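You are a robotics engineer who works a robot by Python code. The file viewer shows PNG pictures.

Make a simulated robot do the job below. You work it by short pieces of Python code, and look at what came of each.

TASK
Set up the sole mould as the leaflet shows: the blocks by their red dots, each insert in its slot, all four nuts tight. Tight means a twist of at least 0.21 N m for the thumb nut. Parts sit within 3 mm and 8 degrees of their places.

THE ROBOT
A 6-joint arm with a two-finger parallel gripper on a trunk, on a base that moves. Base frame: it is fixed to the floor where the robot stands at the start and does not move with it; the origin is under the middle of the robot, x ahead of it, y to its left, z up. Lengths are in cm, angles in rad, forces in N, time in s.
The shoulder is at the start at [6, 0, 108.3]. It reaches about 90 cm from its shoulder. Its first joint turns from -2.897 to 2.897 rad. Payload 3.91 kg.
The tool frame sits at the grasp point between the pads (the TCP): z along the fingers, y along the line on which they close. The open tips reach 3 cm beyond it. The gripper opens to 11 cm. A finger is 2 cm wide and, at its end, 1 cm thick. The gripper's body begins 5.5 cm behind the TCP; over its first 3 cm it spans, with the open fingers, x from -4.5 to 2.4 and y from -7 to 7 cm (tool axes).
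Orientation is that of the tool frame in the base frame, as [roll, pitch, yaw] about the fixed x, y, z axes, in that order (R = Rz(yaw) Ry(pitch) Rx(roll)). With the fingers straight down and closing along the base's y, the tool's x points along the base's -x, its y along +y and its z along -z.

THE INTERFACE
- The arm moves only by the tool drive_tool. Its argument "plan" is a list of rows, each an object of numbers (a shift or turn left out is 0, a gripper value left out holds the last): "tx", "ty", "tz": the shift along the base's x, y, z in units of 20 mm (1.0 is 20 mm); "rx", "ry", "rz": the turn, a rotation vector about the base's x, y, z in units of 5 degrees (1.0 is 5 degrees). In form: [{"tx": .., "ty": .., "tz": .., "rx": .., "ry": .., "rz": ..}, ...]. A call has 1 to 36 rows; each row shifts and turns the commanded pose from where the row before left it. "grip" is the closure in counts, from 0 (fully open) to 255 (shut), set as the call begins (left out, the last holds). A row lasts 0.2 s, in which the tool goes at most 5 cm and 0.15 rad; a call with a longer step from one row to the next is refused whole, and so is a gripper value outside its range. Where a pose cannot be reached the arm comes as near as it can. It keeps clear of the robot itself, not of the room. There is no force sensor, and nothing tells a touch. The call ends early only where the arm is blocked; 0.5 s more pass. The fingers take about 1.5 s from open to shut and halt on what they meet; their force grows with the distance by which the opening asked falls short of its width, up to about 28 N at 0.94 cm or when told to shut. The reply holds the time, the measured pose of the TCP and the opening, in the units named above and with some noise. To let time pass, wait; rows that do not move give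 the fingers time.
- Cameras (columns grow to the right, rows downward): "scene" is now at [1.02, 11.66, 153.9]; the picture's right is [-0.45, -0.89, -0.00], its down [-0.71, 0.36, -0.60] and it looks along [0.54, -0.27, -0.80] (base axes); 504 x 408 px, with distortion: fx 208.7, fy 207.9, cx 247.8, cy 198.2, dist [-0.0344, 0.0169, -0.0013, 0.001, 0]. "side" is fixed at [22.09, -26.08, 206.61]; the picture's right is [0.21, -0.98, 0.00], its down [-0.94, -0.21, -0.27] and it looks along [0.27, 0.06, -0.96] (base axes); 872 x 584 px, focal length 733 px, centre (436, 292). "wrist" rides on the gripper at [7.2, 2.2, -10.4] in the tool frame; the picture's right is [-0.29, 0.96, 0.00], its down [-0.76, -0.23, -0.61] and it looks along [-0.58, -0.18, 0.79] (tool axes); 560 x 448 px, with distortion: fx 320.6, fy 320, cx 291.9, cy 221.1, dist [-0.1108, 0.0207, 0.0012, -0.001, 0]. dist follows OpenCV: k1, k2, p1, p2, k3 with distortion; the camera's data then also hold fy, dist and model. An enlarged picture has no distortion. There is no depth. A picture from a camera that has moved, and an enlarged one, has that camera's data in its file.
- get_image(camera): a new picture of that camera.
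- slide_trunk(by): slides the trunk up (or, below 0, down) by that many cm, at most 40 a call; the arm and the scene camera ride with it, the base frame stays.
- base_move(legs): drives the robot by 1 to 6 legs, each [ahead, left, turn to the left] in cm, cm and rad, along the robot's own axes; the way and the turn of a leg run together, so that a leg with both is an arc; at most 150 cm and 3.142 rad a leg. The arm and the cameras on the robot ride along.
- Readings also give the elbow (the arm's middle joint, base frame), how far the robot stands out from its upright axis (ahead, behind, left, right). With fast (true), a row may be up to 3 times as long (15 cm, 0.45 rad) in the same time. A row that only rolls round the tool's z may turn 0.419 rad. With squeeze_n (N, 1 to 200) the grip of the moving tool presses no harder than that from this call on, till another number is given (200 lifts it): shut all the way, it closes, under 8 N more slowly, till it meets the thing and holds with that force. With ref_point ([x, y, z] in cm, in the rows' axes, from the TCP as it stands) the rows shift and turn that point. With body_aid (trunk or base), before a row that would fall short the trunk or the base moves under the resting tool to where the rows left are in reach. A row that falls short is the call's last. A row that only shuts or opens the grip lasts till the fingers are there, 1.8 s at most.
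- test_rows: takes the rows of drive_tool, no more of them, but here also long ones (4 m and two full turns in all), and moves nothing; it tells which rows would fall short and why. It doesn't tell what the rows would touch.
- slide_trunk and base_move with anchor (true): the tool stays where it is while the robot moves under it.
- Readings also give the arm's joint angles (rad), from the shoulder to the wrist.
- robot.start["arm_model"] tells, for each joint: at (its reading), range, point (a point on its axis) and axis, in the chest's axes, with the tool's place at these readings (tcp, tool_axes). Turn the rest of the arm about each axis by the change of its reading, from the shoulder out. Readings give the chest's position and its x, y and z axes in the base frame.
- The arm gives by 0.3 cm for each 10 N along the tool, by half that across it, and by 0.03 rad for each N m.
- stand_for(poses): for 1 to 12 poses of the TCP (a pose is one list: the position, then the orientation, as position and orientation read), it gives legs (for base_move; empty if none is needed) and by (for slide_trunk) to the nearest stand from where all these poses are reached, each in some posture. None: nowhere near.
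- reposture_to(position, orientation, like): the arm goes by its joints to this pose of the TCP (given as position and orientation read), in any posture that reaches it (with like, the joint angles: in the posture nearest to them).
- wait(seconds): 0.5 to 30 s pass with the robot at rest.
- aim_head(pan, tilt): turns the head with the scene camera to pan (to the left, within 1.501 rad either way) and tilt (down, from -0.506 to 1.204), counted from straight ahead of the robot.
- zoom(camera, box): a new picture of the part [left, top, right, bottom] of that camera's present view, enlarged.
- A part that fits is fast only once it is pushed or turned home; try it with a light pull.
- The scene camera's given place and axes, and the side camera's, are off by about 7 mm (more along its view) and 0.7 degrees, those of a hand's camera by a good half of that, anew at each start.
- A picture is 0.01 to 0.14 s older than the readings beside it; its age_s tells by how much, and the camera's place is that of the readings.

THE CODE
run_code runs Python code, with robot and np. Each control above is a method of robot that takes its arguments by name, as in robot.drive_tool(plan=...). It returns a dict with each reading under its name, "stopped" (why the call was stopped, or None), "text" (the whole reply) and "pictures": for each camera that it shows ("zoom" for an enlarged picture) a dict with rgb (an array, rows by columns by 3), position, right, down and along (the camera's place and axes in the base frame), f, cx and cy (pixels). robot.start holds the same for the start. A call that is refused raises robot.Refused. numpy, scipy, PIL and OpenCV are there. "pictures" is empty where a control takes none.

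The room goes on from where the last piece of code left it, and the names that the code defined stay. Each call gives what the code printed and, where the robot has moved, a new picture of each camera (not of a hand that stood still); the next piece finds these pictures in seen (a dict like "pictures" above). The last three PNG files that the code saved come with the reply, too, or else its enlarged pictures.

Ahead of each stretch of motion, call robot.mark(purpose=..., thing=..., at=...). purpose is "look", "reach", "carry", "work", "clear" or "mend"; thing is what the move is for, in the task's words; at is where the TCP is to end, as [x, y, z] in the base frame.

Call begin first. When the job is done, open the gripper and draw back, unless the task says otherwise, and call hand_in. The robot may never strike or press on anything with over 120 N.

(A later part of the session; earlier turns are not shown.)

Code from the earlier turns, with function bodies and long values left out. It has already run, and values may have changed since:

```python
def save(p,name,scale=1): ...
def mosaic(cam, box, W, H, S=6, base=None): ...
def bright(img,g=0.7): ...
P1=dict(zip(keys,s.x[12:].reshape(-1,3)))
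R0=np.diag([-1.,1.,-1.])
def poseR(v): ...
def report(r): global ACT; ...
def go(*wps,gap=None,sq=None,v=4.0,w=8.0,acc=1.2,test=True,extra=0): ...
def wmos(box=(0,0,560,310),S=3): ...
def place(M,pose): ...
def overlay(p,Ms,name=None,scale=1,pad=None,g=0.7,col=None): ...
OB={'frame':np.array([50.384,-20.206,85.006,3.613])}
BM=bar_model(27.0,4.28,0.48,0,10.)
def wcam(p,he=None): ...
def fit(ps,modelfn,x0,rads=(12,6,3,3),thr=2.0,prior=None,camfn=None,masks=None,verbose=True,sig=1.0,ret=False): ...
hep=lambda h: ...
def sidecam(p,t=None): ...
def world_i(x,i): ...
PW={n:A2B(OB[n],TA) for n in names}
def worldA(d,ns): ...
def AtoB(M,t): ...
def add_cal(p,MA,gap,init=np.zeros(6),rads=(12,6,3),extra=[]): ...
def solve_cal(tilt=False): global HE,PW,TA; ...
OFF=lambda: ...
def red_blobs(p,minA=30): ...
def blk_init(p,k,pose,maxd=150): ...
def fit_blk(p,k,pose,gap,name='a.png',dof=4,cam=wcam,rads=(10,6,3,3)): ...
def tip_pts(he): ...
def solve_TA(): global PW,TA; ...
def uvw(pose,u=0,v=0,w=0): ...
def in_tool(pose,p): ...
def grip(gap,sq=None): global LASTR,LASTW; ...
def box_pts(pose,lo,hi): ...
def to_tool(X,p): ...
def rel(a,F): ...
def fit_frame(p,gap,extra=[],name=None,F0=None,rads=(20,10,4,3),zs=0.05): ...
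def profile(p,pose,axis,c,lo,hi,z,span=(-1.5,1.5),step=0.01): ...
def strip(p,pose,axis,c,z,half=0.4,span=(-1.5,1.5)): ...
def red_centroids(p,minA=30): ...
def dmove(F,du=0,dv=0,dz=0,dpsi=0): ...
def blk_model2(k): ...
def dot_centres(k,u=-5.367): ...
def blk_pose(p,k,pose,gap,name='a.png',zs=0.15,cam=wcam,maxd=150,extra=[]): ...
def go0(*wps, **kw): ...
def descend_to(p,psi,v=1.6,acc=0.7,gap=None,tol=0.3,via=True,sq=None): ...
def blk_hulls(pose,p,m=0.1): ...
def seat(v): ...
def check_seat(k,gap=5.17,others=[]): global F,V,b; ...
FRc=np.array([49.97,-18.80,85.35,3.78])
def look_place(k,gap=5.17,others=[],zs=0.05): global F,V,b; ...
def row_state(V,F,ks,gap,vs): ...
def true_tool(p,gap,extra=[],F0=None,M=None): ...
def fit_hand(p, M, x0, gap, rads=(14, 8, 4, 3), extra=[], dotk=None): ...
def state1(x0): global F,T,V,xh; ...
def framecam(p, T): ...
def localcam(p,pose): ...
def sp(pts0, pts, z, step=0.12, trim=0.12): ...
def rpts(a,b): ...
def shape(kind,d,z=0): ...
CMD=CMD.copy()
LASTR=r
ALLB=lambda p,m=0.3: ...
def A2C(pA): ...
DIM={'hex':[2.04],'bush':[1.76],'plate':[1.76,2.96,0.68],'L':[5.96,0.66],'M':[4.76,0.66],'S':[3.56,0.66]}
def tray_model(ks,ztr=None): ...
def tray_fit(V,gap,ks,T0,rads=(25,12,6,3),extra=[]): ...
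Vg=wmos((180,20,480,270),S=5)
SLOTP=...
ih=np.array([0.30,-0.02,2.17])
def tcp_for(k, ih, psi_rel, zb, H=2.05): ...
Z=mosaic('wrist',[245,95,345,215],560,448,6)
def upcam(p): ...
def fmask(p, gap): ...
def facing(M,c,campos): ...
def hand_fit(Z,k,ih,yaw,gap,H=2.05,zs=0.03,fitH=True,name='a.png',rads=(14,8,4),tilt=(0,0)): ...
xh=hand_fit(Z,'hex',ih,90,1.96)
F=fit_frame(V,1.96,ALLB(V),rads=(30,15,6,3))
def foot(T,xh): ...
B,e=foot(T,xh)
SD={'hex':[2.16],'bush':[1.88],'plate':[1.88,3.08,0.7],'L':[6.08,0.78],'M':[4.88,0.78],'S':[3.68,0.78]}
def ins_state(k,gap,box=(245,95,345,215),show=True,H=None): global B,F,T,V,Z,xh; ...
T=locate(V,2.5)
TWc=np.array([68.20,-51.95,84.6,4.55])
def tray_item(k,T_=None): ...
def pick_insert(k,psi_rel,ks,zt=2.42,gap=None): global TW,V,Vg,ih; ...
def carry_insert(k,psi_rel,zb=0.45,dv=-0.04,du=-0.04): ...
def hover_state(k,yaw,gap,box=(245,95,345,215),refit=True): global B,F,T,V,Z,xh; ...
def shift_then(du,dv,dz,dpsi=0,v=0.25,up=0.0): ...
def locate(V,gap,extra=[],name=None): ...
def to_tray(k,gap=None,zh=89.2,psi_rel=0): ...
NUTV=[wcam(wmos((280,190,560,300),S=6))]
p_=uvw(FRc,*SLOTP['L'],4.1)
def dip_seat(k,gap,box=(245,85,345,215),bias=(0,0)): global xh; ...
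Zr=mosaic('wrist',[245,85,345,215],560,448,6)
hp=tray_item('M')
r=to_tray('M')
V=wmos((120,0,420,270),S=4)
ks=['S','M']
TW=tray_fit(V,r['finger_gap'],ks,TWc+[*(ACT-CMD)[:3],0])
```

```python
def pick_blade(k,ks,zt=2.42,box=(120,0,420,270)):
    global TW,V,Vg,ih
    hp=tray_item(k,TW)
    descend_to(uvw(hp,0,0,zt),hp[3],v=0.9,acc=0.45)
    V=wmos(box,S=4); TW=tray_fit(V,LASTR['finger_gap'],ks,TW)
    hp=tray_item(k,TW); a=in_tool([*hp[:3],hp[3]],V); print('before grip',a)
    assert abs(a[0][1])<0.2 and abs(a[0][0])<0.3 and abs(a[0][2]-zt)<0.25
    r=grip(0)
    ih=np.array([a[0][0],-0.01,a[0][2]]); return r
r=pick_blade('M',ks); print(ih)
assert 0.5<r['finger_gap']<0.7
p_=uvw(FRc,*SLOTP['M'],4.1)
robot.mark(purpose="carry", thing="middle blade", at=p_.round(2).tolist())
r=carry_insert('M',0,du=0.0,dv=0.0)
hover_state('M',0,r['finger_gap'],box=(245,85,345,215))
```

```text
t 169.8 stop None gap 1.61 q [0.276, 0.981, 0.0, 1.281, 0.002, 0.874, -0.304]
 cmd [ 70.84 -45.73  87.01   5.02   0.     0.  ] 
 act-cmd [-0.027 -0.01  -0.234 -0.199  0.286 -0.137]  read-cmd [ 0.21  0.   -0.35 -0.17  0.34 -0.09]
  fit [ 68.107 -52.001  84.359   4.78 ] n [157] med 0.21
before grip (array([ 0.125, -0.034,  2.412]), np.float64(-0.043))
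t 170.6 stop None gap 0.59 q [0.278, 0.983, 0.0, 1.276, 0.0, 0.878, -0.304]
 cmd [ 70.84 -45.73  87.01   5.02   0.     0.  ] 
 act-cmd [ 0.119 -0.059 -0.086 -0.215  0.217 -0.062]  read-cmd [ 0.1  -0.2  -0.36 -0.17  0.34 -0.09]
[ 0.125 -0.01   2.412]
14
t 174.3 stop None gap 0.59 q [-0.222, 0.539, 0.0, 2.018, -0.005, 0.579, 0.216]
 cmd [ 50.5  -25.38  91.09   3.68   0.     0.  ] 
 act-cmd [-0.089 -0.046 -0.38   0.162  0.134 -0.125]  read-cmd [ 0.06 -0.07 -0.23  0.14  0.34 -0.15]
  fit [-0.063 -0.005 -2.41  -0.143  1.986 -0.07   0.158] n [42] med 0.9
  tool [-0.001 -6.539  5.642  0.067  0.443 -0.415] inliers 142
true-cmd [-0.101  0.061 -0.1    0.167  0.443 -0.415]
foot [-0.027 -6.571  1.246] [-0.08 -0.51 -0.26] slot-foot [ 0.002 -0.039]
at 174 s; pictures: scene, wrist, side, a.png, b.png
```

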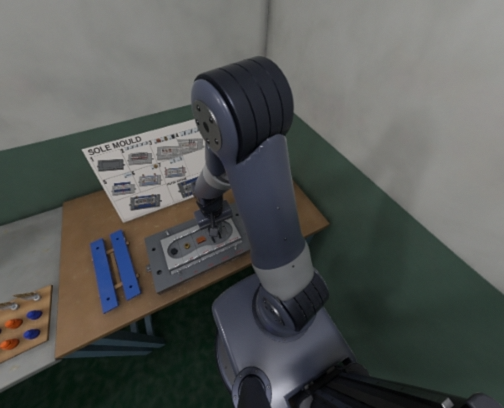

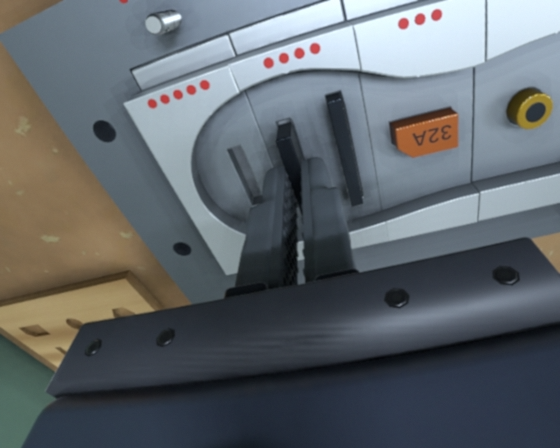

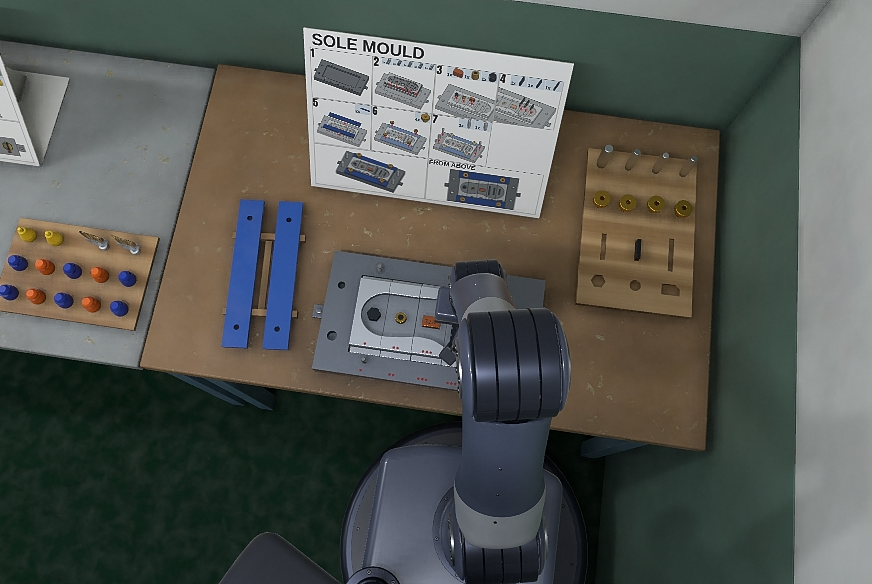

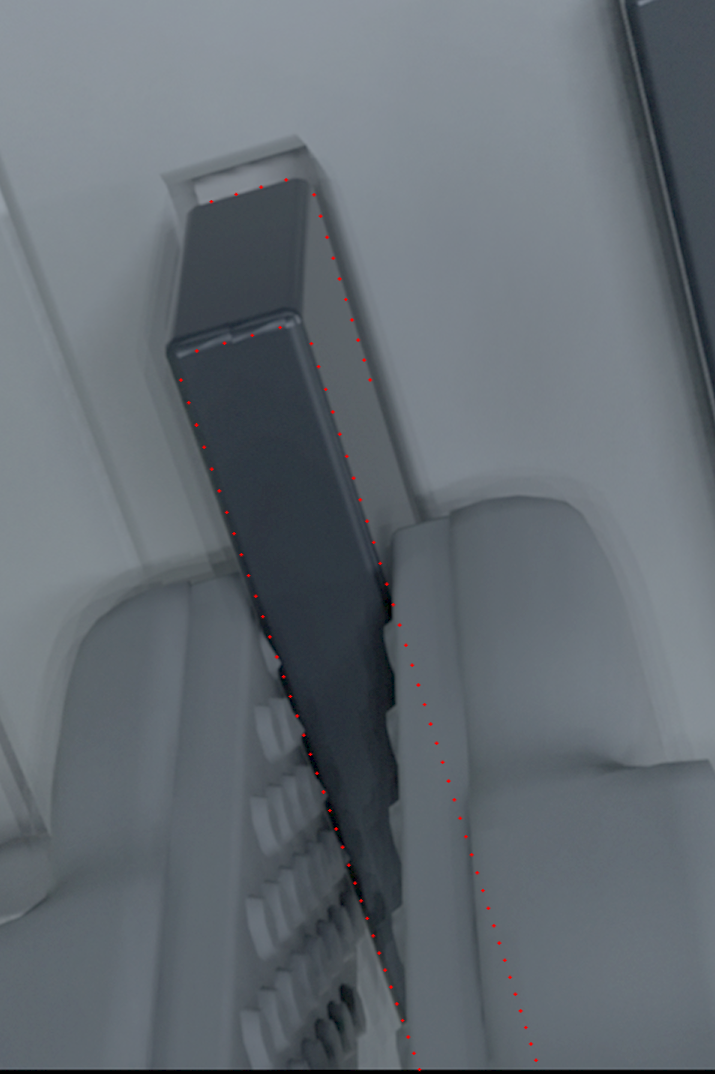

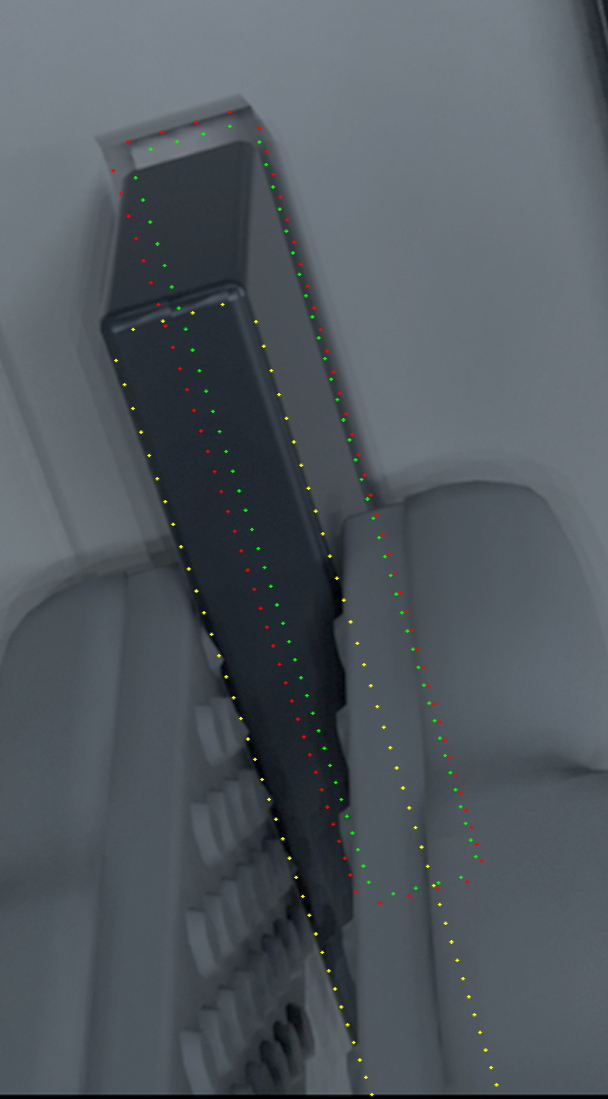

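```python
def hover_blade(k,gap,box=(245,85,345,215),refit=True,x0=None):
    global V,Z,T,xh,B,F
    V=wmos((0,0,560,290),S=3.2); Z=mosaic('wrist',list(box),560,448,6)
    if refit:
        q=upcam(Z); c=R0@ih if x0 is None else x0[:3]; top=shape(k,DIM[k])
        xs=[]
        def mf(x):
            t=top.copy(); t[:,2]=-0.02; return place(t,[*x[:4],0,0])
        x=fit(q,mf,[c[0]-0.03,c[1]-0.01,c[2],0],rads=(6,4),masks=[fmask(Z,gap)],thr=0.8,sig=1.5,prior=lambda x:[(x[2]-c[2])/0.003,(x[3])/0.1])
        xh=np.array([*x,1.8,0,0]); overlay(q,[mf(x)],'a.png',1.5,pad=120,g=0.5)
    T=locate(V,gap); F=FRc
    print('true-cmd',(T-np.array([*rel(CMD,FRc),CMD[4],CMD[5]])).round(3))
    B,e=foot(T,xh); print('foot',B.round(3),e.round(2),'slot-foot',(SLOTP[k]-B[:2]).round(3))
    fc=framecam(Z,T)
    overlay(fc,[place(shape(k,SD[k]),[*SLOTP[k],0.97,0]),place(shape(k,DIM[k]),[B[0],B[1],1.0,e[0]]),place(shape(k,DIM[k]),[*(T[:3]+poseR(T)@R0@xh[:3]),e[0]])],'b.png',2,pad=70,g=0.6)
def dip_seat(k,gap,bias=(0,0)):
    d=SLOTP[k]-B[:2]+np.array(bias); z0=B[2]; x0=xh.copy(); o0=T[2]-rel(CMD,FRc)[2]
    shift_then(d[0],d[1],-(z0-0.68),0,v=0.3)
    hover_blade(k,gap)
    print('in-hand change',(xh-x0).round(3),'z lag',round(T[2]-rel(CMD,FRc)[2]-o0,3))
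    if abs(xh[0]-x0[0])>0.08 or T[2]-rel(CMD,FRc)[2]-o0>0.17: raise RuntimeError('caught?')
    d=0.6*(SLOTP[k]-B[:2]); dz=-(B[2]+0.1)
    go(dmove(FRc,d[0],d[1],-0.15),dmove(FRc,d[0],d[1],dz),v=0.3,acc=0.2)
    hover_blade(k,gap,refit=False)
hover_blade('M',0.59)
dip_seat('M',0.59,bias=(-0.02,0.03))
```

```text
fit [-0.159 -0.025 -2.412  0.04 ] n [26] med 0.56
  tool [-0.001 -6.539  5.642  0.067  0.441 -0.415] inliers 142
true-cmd [-0.101  0.061 -0.1    0.167  0.441 -0.415]
foot [-0.127 -6.594  1.429] [ 0.11 -0.44 -0.42] slot-foot [ 0.102 -0.016]
t 175.7 stop None gap 0.59 q [-0.222, 0.565, 0.0, 2.018, -0.007, 0.553, 0.216]
 cmd [ 50.59 -25.36  90.34   3.68   0.     0.  ] 
 act-cmd [-0.029  0.012 -0.117  0.185  0.249 -0.108]  read-cmd [ 0.1  -0.08 -0.29  0.14  0.34 -0.21]
  fit [-0.159 -0.024 -2.412  0.024] n [29] med 0.53
  tool [ 0.089 -6.584  4.844  0.04   0.453 -0.416] inliers 127
true-cmd [-0.093  0.002 -0.148  0.14   0.453 -0.416]
foot [-0.037 -6.639  0.632] [ 0.06 -0.45 -0.42] slot-foot [0.012 0.029]
in-hand change [-0.     0.     0.    -0.016  0.     0.     0.   ] z lag -0.048
t 176.9 stop None gap 0.59 q [-0.222, 0.586, 0.0, 2.016, -0.007, 0.536, 0.218]
 cmd [ 50.59 -25.34  89.61   3.68   0.     0.  ] 
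 act-cmd [ 0.066 -0.085 -0.137  0.125  0.2   -0.227]  read-cmd [ 0.1  -0.2  -0.3   0.14  0.34 -0.21]
  tool [ 0.097 -6.609  4.119  0.059  0.427 -0.399] inliers 121
true-cmd [-0.092 -0.04  -0.142  0.159  0.427 -0.399]
foot [-0.03  -6.663 -0.094] [ 0.08 -0.43 -0.4 ] slot-foot [0.005 0.053]
at 177 s; pictures: scene, wrist, side, a.png, b.png
```

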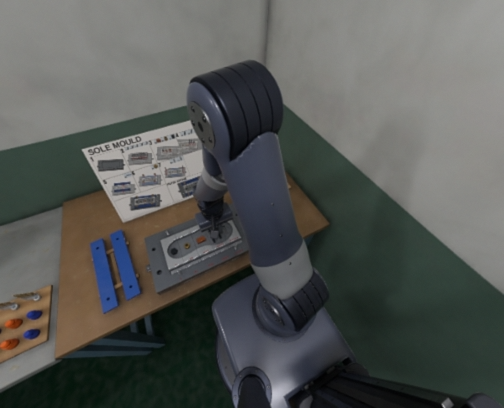

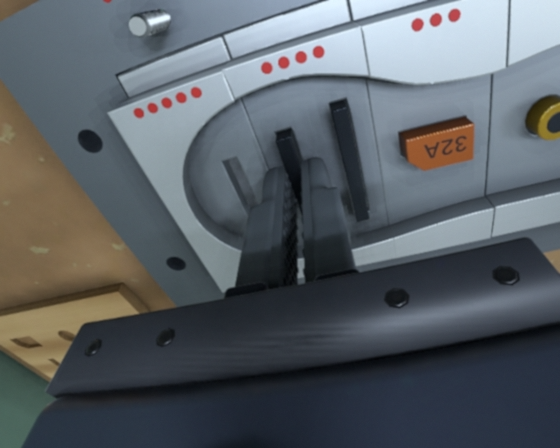

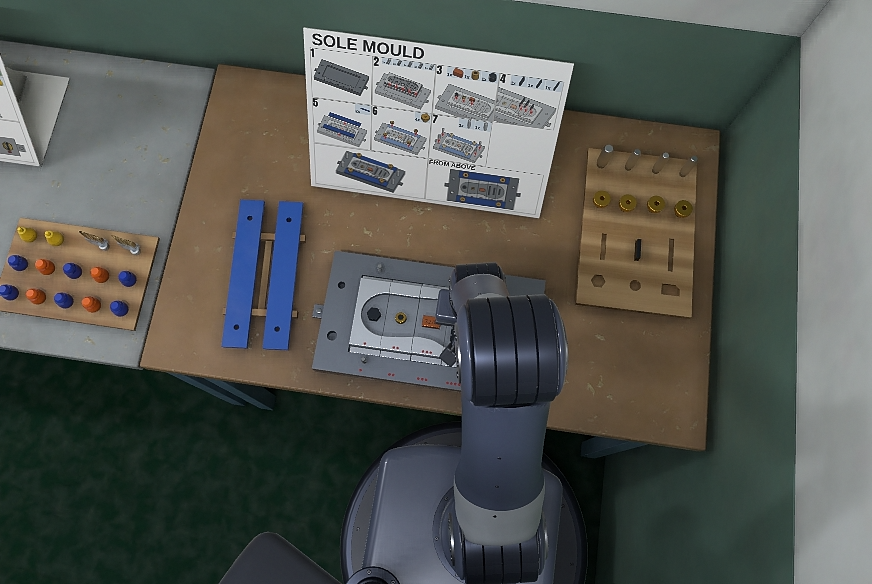

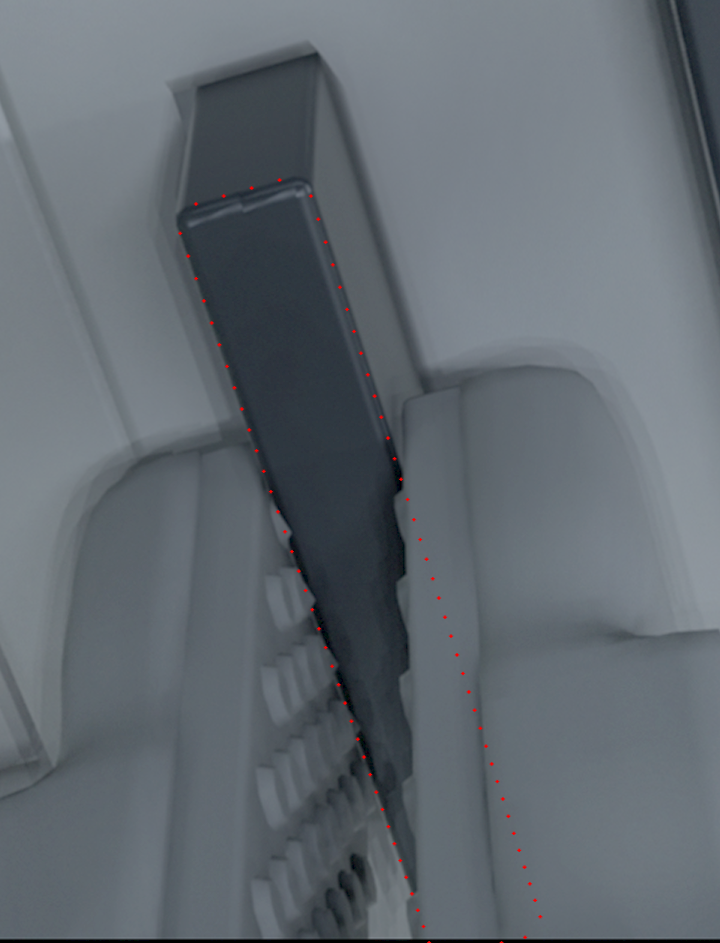

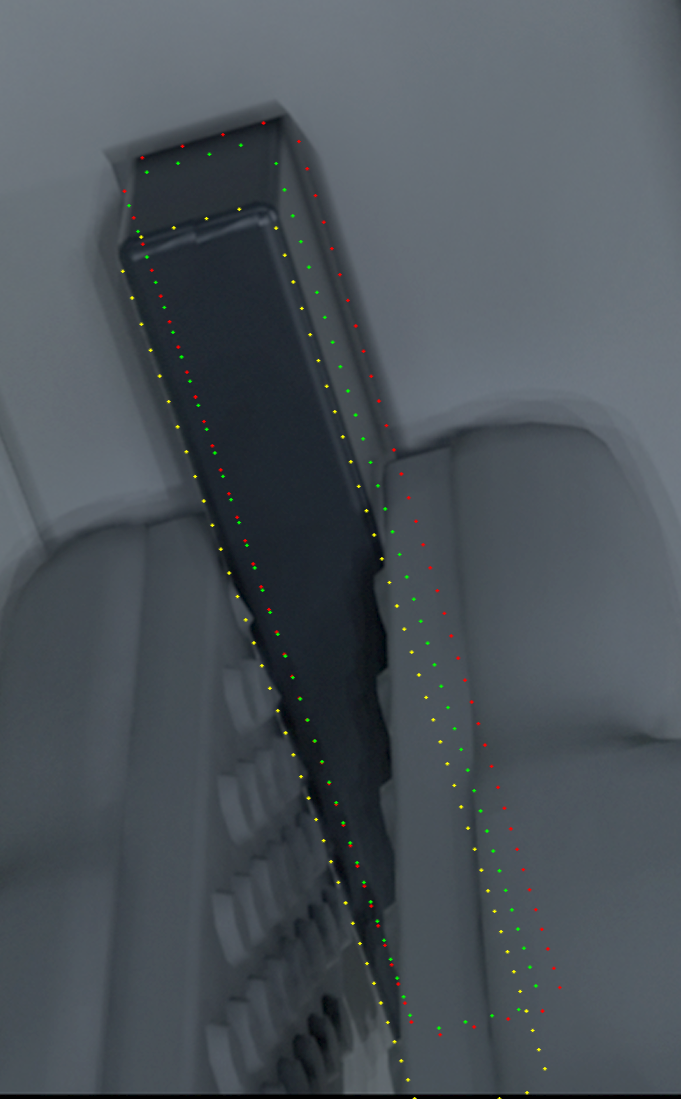

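```python
robot.mark(purpose="clear", thing="middle blade", at=[CMD[0],CMD[1],92.0])
grip(1.6)
Zr=mosaic('wrist',[245,85,375,235],560,448,6); save(bright(Zr['rgb'],0.6),'b.png')
hp=tray_item('S')
robot.mark(purpose="reach", thing="short blade", at=[hp[0],hp[1],87.0])
r=to_tray('S')
V=wmos((60,0,520,270),S=3.5); ks=['S']
TW=tray_fit(V,r['finger_gap'],ks,TWc+[*(ACT-CMD)[:3],0])
overlay(wcam(V),[place(tray_model(ks,-1.26),TW)],'a.png',0.8)
print(TW-TWc)
NUTV.append(wcam(wmos((150,190,520,330),S=6)))
```

```text
t 177.4 stop None gap 1.61 q [-0.22, 0.588, 0.0, 2.016, -0.009, 0.534, 0.218]
 cmd [ 50.59 -25.34  89.61   3.68   0.     0.  ] 
 act-cmd [ 0.079 -0.118 -0.18   0.108  0.162 -0.283]  read-cmd [ 0.12 -0.24 -0.35  0.02  0.29 -0.21]
14
t 181.1 stop None gap 1.61 q [0.384, 0.984, 0.0, 1.187, 0.005, 0.965, -0.405]
 cmd [ 71.3  -51.75  89.2    4.59   0.     0.  ] 
 act-cmd [-0.001 -0.136 -0.214 -0.309  0.303  0.046]  read-cmd [ 0.1  -0.14 -0.19 -0.32  0.23  0.26]
  fit [ 68.204 -51.978  84.469   4.746] n [139] med 0.18
[ 0.00377594 -0.02834854 -0.1305367   0.19580262]
at 181 s; pictures: scene, wrist, side, b.png, a.png
```

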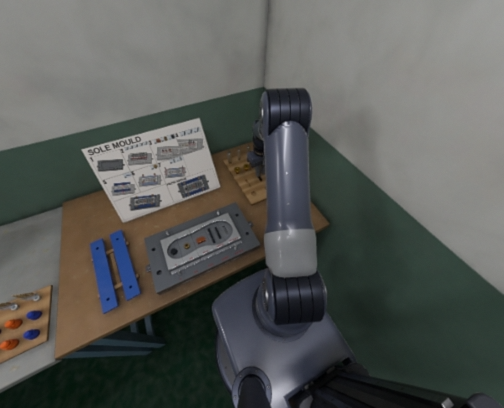

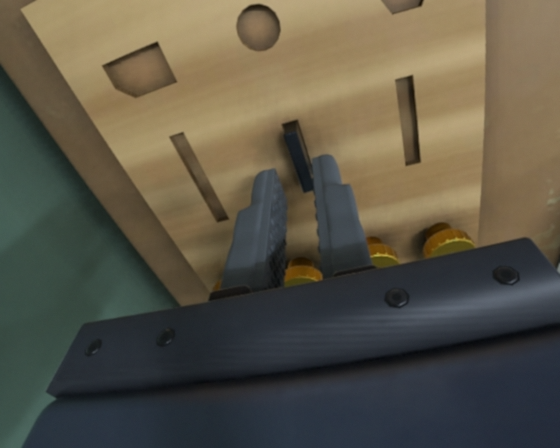

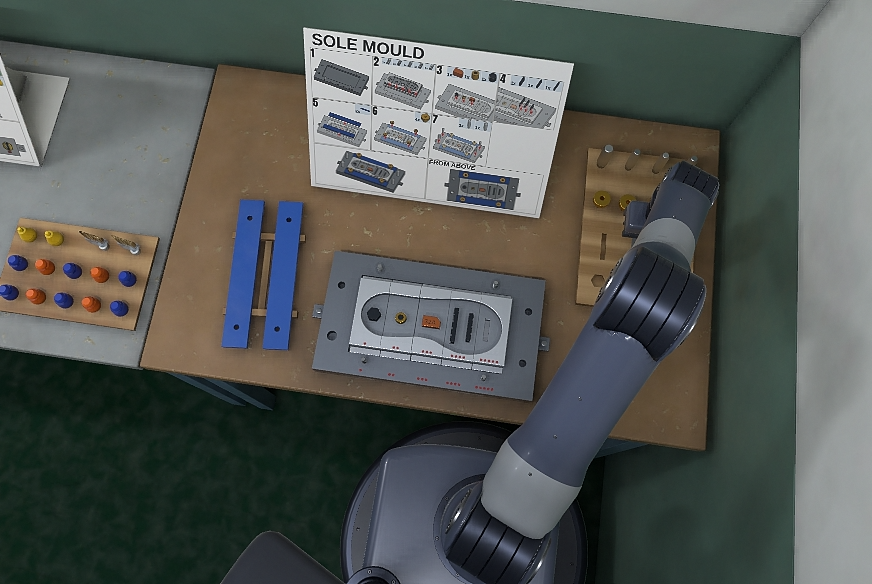

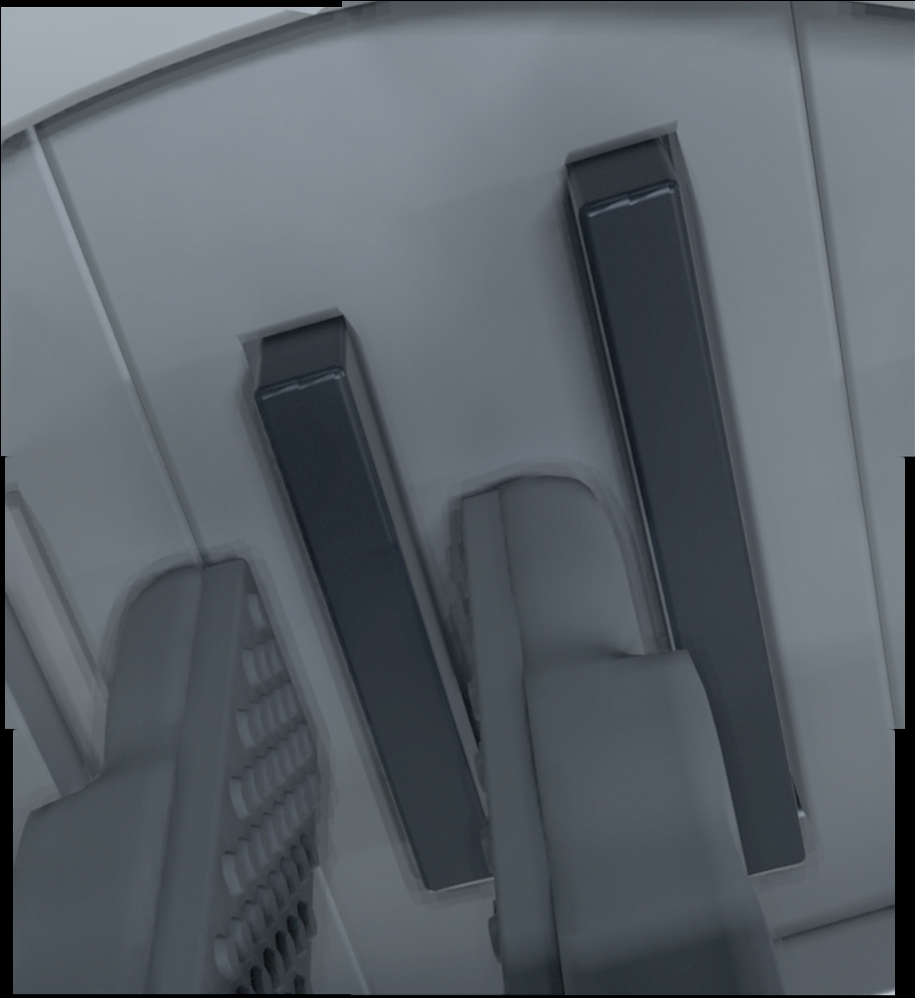

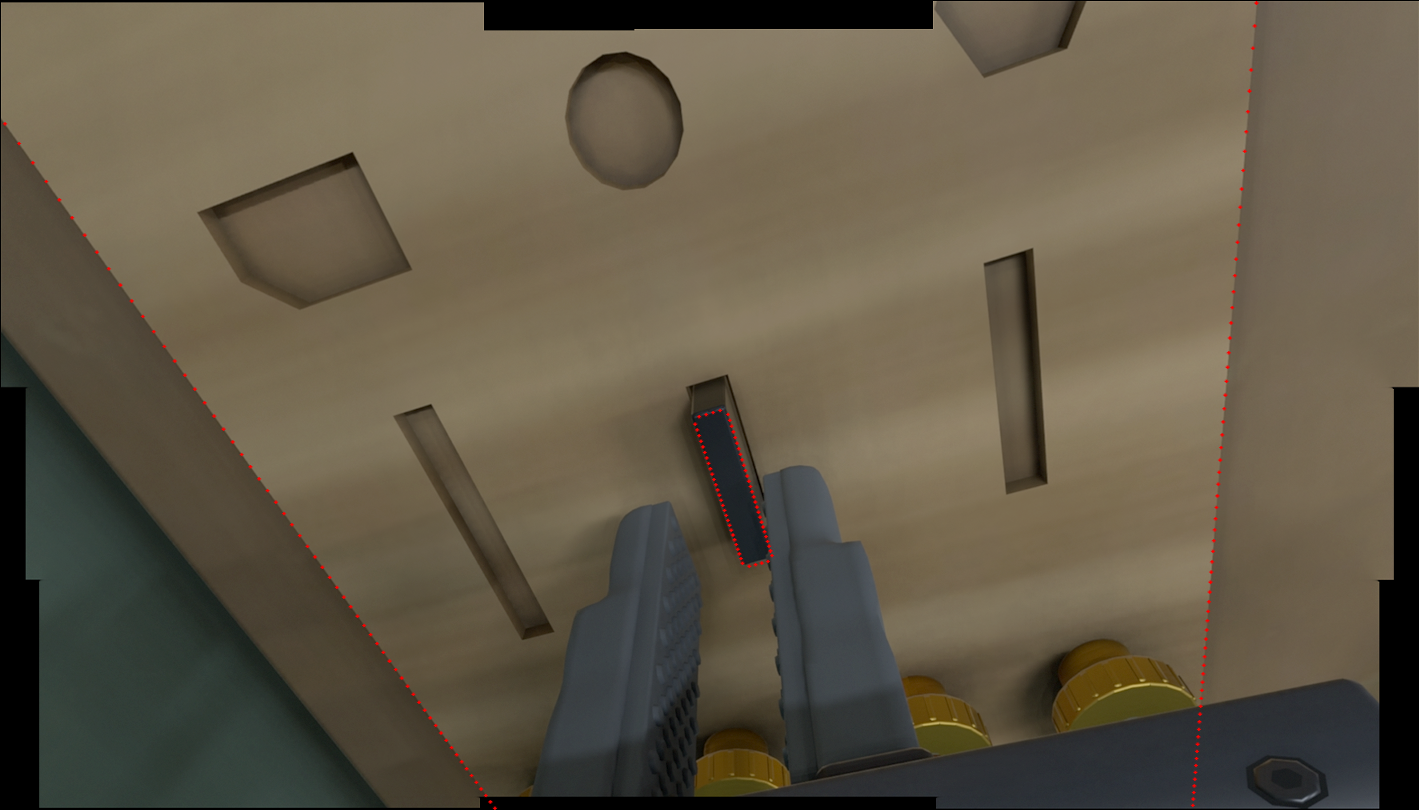

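```python
r=pick_blade('S',ks,box=(60,0,520,270)); print(ih)
assert 0.5<r['finger_gap']<0.7
p_=uvw(FRc,*SLOTP['S'],4.1)
robot.mark(purpose="carry", thing="short blade", at=p_.round(2).tolist())
r=carry_insert('S',0,du=0.08,dv=0.0)
hover_blade('S',r['finger_gap'])
```

```text
t 182.4 stop None gap 1.61 q [0.38, 1.023, 0.0, 1.185, 0.005, 0.93, -0.41]
 cmd [ 71.3  -51.63  87.1    5.09   0.     0.  ] 
 act-cmd [ 0.2    0.131 -0.23  -0.364  0.213  0.094]  read-cmd [ 0.23 -0.2  -0.26 -0.3   0.23  0.09]
  fit [ 68.34  -51.816  84.371   4.686] n [110] med 0.24
before grip (array([ 0.083, -0.106,  2.502]), np.float64(-0.005))
t 183.0 stop None gap 0.56 q [0.38, 1.023, 0.0, 1.185, 0.003, 0.932, -0.419]
 cmd [ 71.3  -51.63  87.1    5.09   0.     0.  ] 
 act-cmd [ 0.004 -0.067 -0.139  0.141  0.173  0.191]  read-cmd [ 0.28 -0.24 -0.16  0.27  0.06  0.03]
[ 0.083 -0.01   2.502]
14
t 186.5 stop None gap 0.56 q [-0.129, 0.534, 0.0, 2.023, 0.0, 0.579, 0.12]
 cmd [ 50.77 -28.25  91.18   3.68   0.     0.  ] 
 act-cmd [ 0.088 -0.061 -0.225  0.117  0.152  0.051]  read-cmd [ 0.39 -0.18 -0.41  0.14  0.29 -0.09]
  fit [-0.093 -0.001 -2.502  0.019] n [18] med 0.4
  tool [ 0.194 -9.411  5.737  0.068  0.353 -0.292] inliers 93
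true-cmd [ 0.021  0.069 -0.095  0.168  0.353 -0.292]
foot [ 0.128 -9.434  1.434] [ 0.09 -0.35 -0.29] slot-foot [-0.118 -0.056]
at 187 s; pictures: scene, wrist, side, a.png, b.png
```

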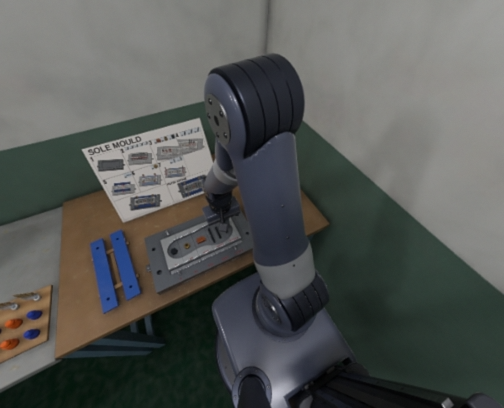

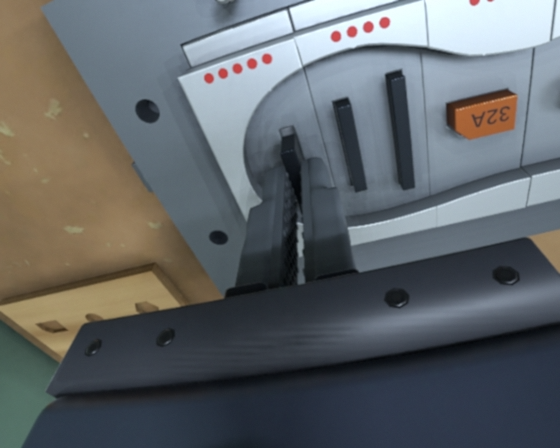

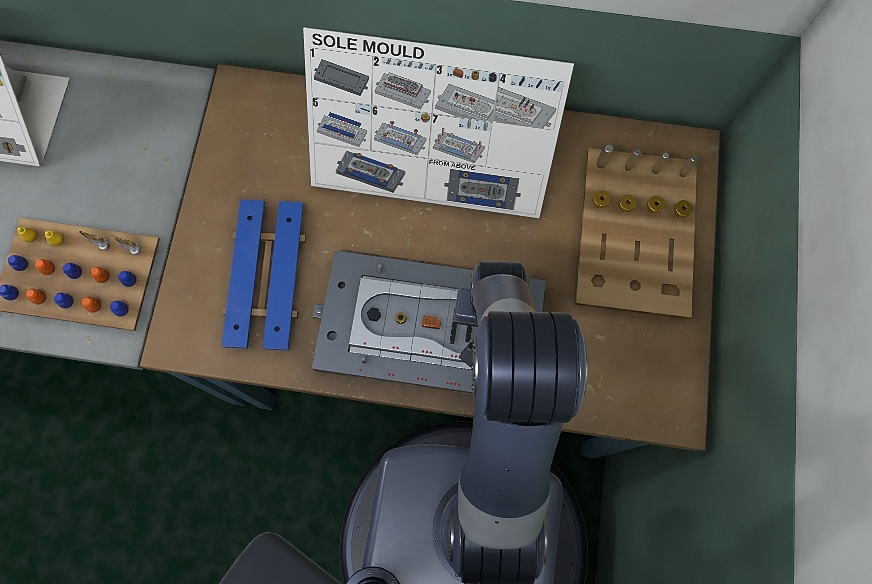

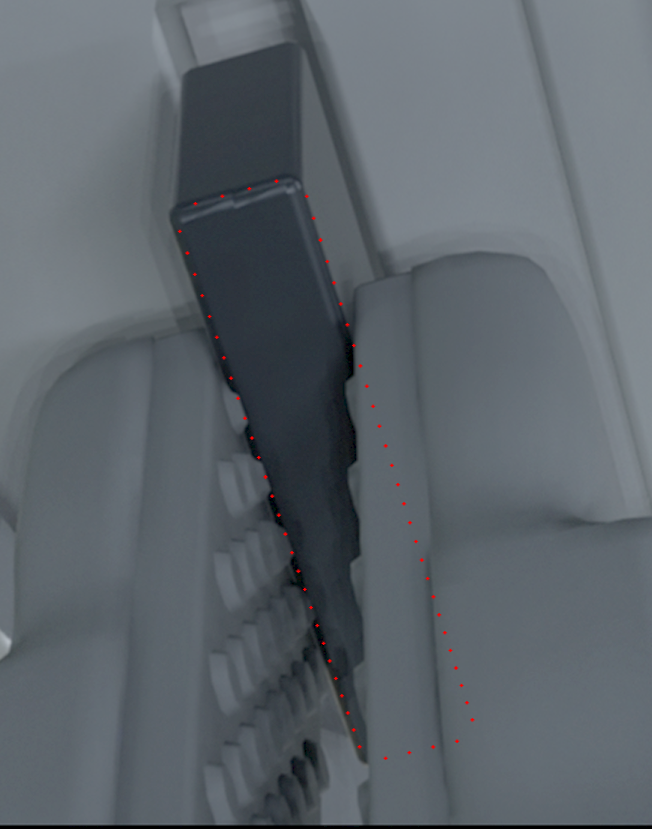

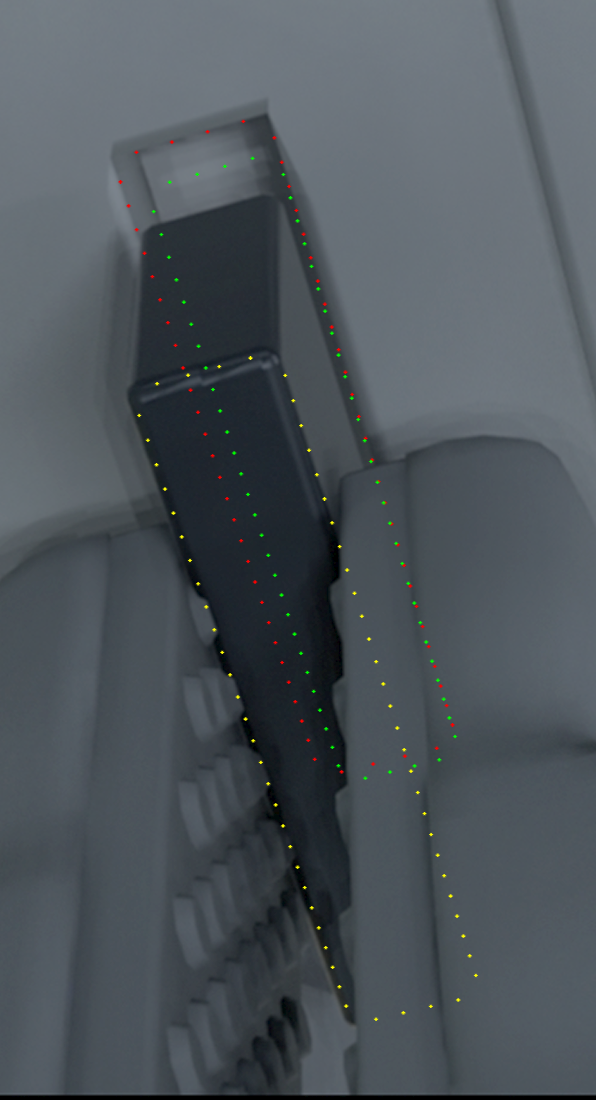

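```python
dip_seat('S',0.56,bias=(0.0,0.04))
```

```text
t 188.5 stop None gap 0.56 q [-0.129, 0.555, 0.0, 2.03, 0.0, 0.553, 0.119]
 cmd [ 50.65 -28.27  90.43   3.68   0.     0.  ] 
 act-cmd [ 0.07  -0.109 -0.174  0.086  0.141  0.117]  read-cmd [ 0.15 -0.19 -0.35  0.14  0.29 -0.09]
  fit [-0.092 -0.028 -2.502  0.   ] n [15] med 0.97
  tool [ 0.135 -9.521  4.966  0.065  0.349 -0.265] inliers 89
true-cmd [ 0.08  -0.024 -0.111  0.165  0.349 -0.265]
foot [ 0.069 -9.568  0.664] [ 0.07 -0.35 -0.26] slot-foot [-0.059  0.078]
in-hand change [ 0.001 -0.027  0.    -0.019  0.     0.     0.   ] z lag -0.016
t 189.8 stop None gap 0.56 q [-0.133, 0.576, 0.0, 2.033, -0.002, 0.527, 0.124]
 cmd [ 50.61 -28.23  89.66   3.68   0.     0.  ] 
 act-cmd [ 0.059 -0.009 -0.219  0.123  0.179 -0.052]  read-cmd [ 0.45 -0.16 -0.22  0.14  0.4  -0.09]
  tool [ 0.097 -9.5    4.233  0.043  0.387 -0.296] inliers 90
true-cmd [ 0.077 -0.051 -0.081  0.143  0.387 -0.296]
foot [ 0.034 -9.55  -0.07 ] [ 0.04 -0.39 -0.3 ] slot-foot [-0.024  0.06 ]
at 190 s; pictures: scene, wrist, side, a.png, b.png
```

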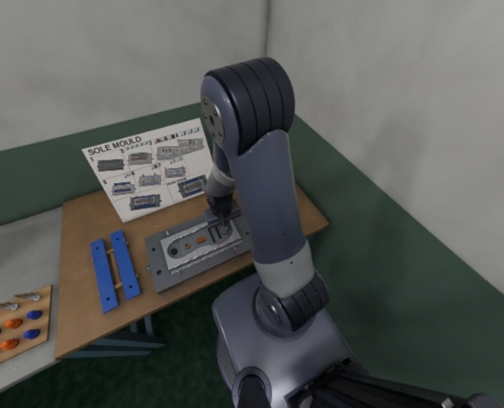

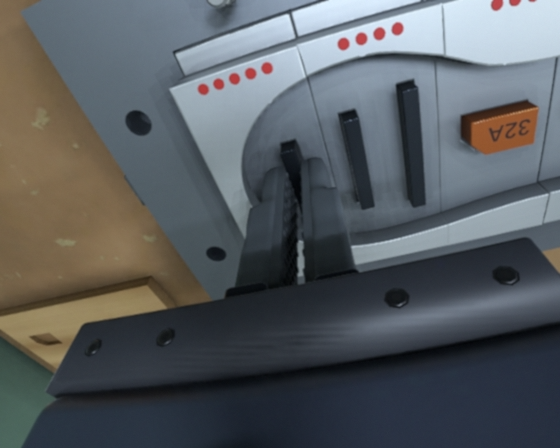

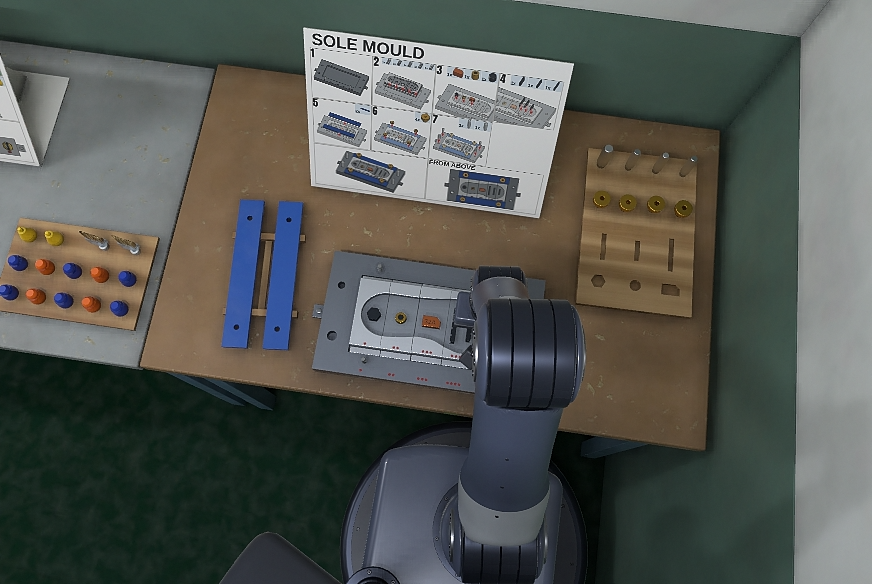

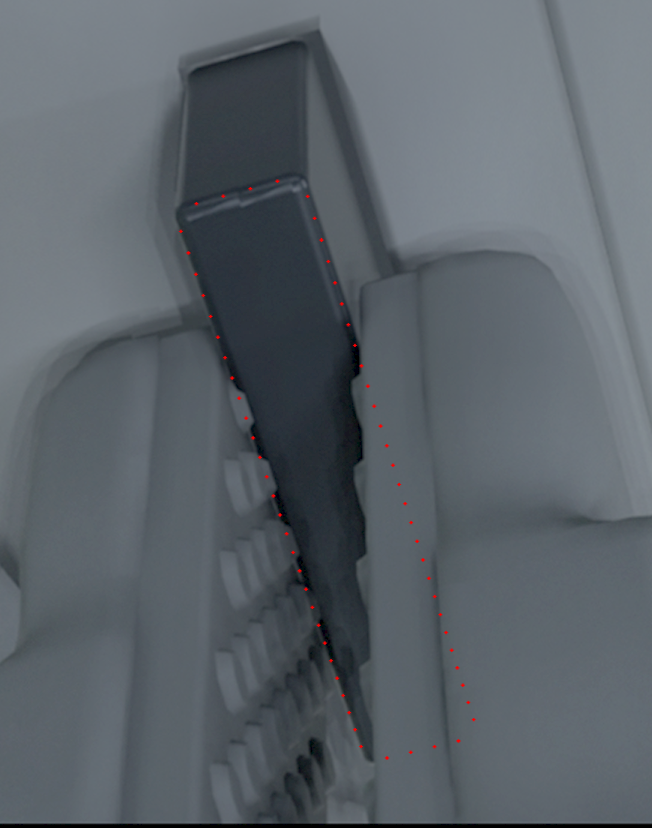

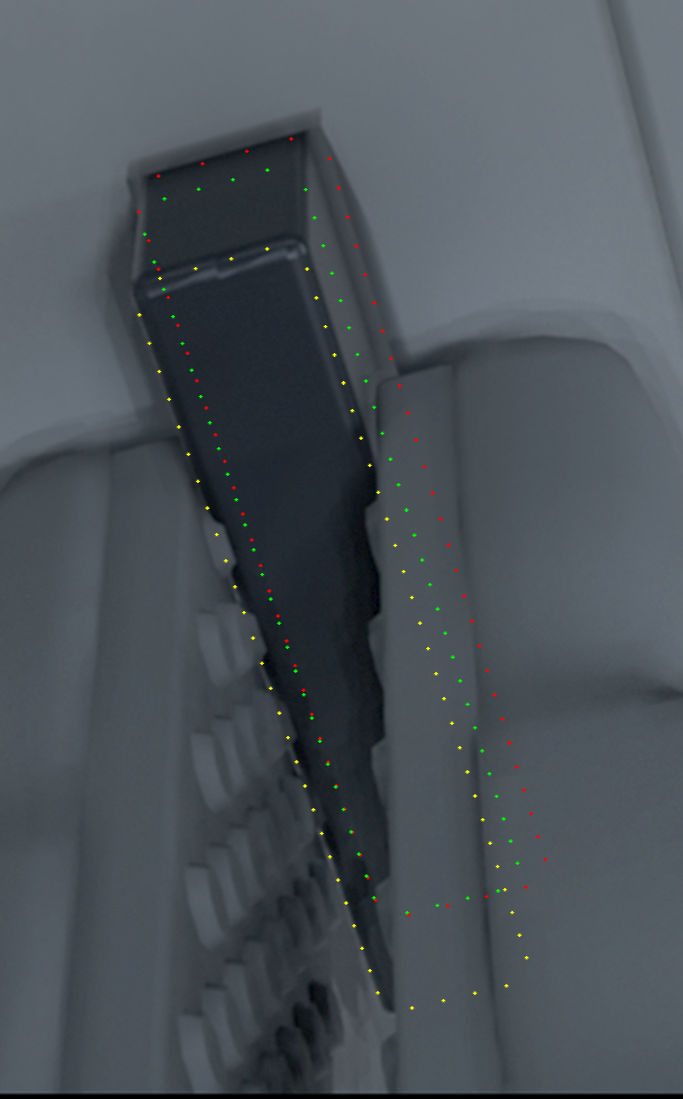

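```python
SB=mosaic('side',[205,185,325,365],872,584,6); save(bright(SB['rgb'],0.8),'a.png')
SL=mosaic('side',[305,95,560,215],872,584,6); save(SL,'b.png')
SC=mosaic('scene',[80,220,155,320],504,408,6); save(bright(SC['rgb'],0.7),'c.png')
print(PW['barR'],PW['barL']); print(BM.shape if hasattr(BM,'shape') else BM)
print([k for k in P1]); print({k:np.round(v,2) for k,v in OB.items()})
```

```text
[53.75322613  8.30414643 84.00164566  9.23435702] [52.61482384 15.21022146 84.02030775  9.23227074]
(186, 6)
['f_FL', 'f_FR', 'f_NR', 'f_NL', 'p_FL', 'p_FR', 'p_NR', 'p_NL', 'h_FL', 'h_NL', 'h_FR', 'h_NR', 's_FL', 's_FR', 's_NL', 's_NR', 'dot1', 'barL_F', 'barL_N', 'barR_F', 'barR_N', 'b1dot', 'b3dot', 'b5dot', 'b2dot', 'b4dot', 'nut1', 'nut2', 'nut3', 'nut4', 'pin1', 'pin2', 'pin3', 'pin4', 'bush', 'trayNL', 'trayNR', 'leafL', 'leafR']
{'frame': array([ 50.38, -20.21,  85.01,   3.61]), 'barL': array([53.  , 13.92, 83.75,  9.31]), 'barR': array([54.15,  7.01, 83.74,  9.31]), 'b1': array([ 50.87, -56.97,  81.93,   5.64]), 'b2': array([ 50.56, -48.18,  81.93,   4.24]), 'b3': array([ 54.78,  23.11,  81.93, 184.73]), 'b4': array([ 66.79,  -7.42,  81.93, -88.08]), 'b5': array([ 75.73,  15.82,  81.93, 188.87]), 'b5old': array([ 76.62,  20.26,  81.93, 187.95])}
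at 190 s; pictures: a.png, b.png, c.png
```

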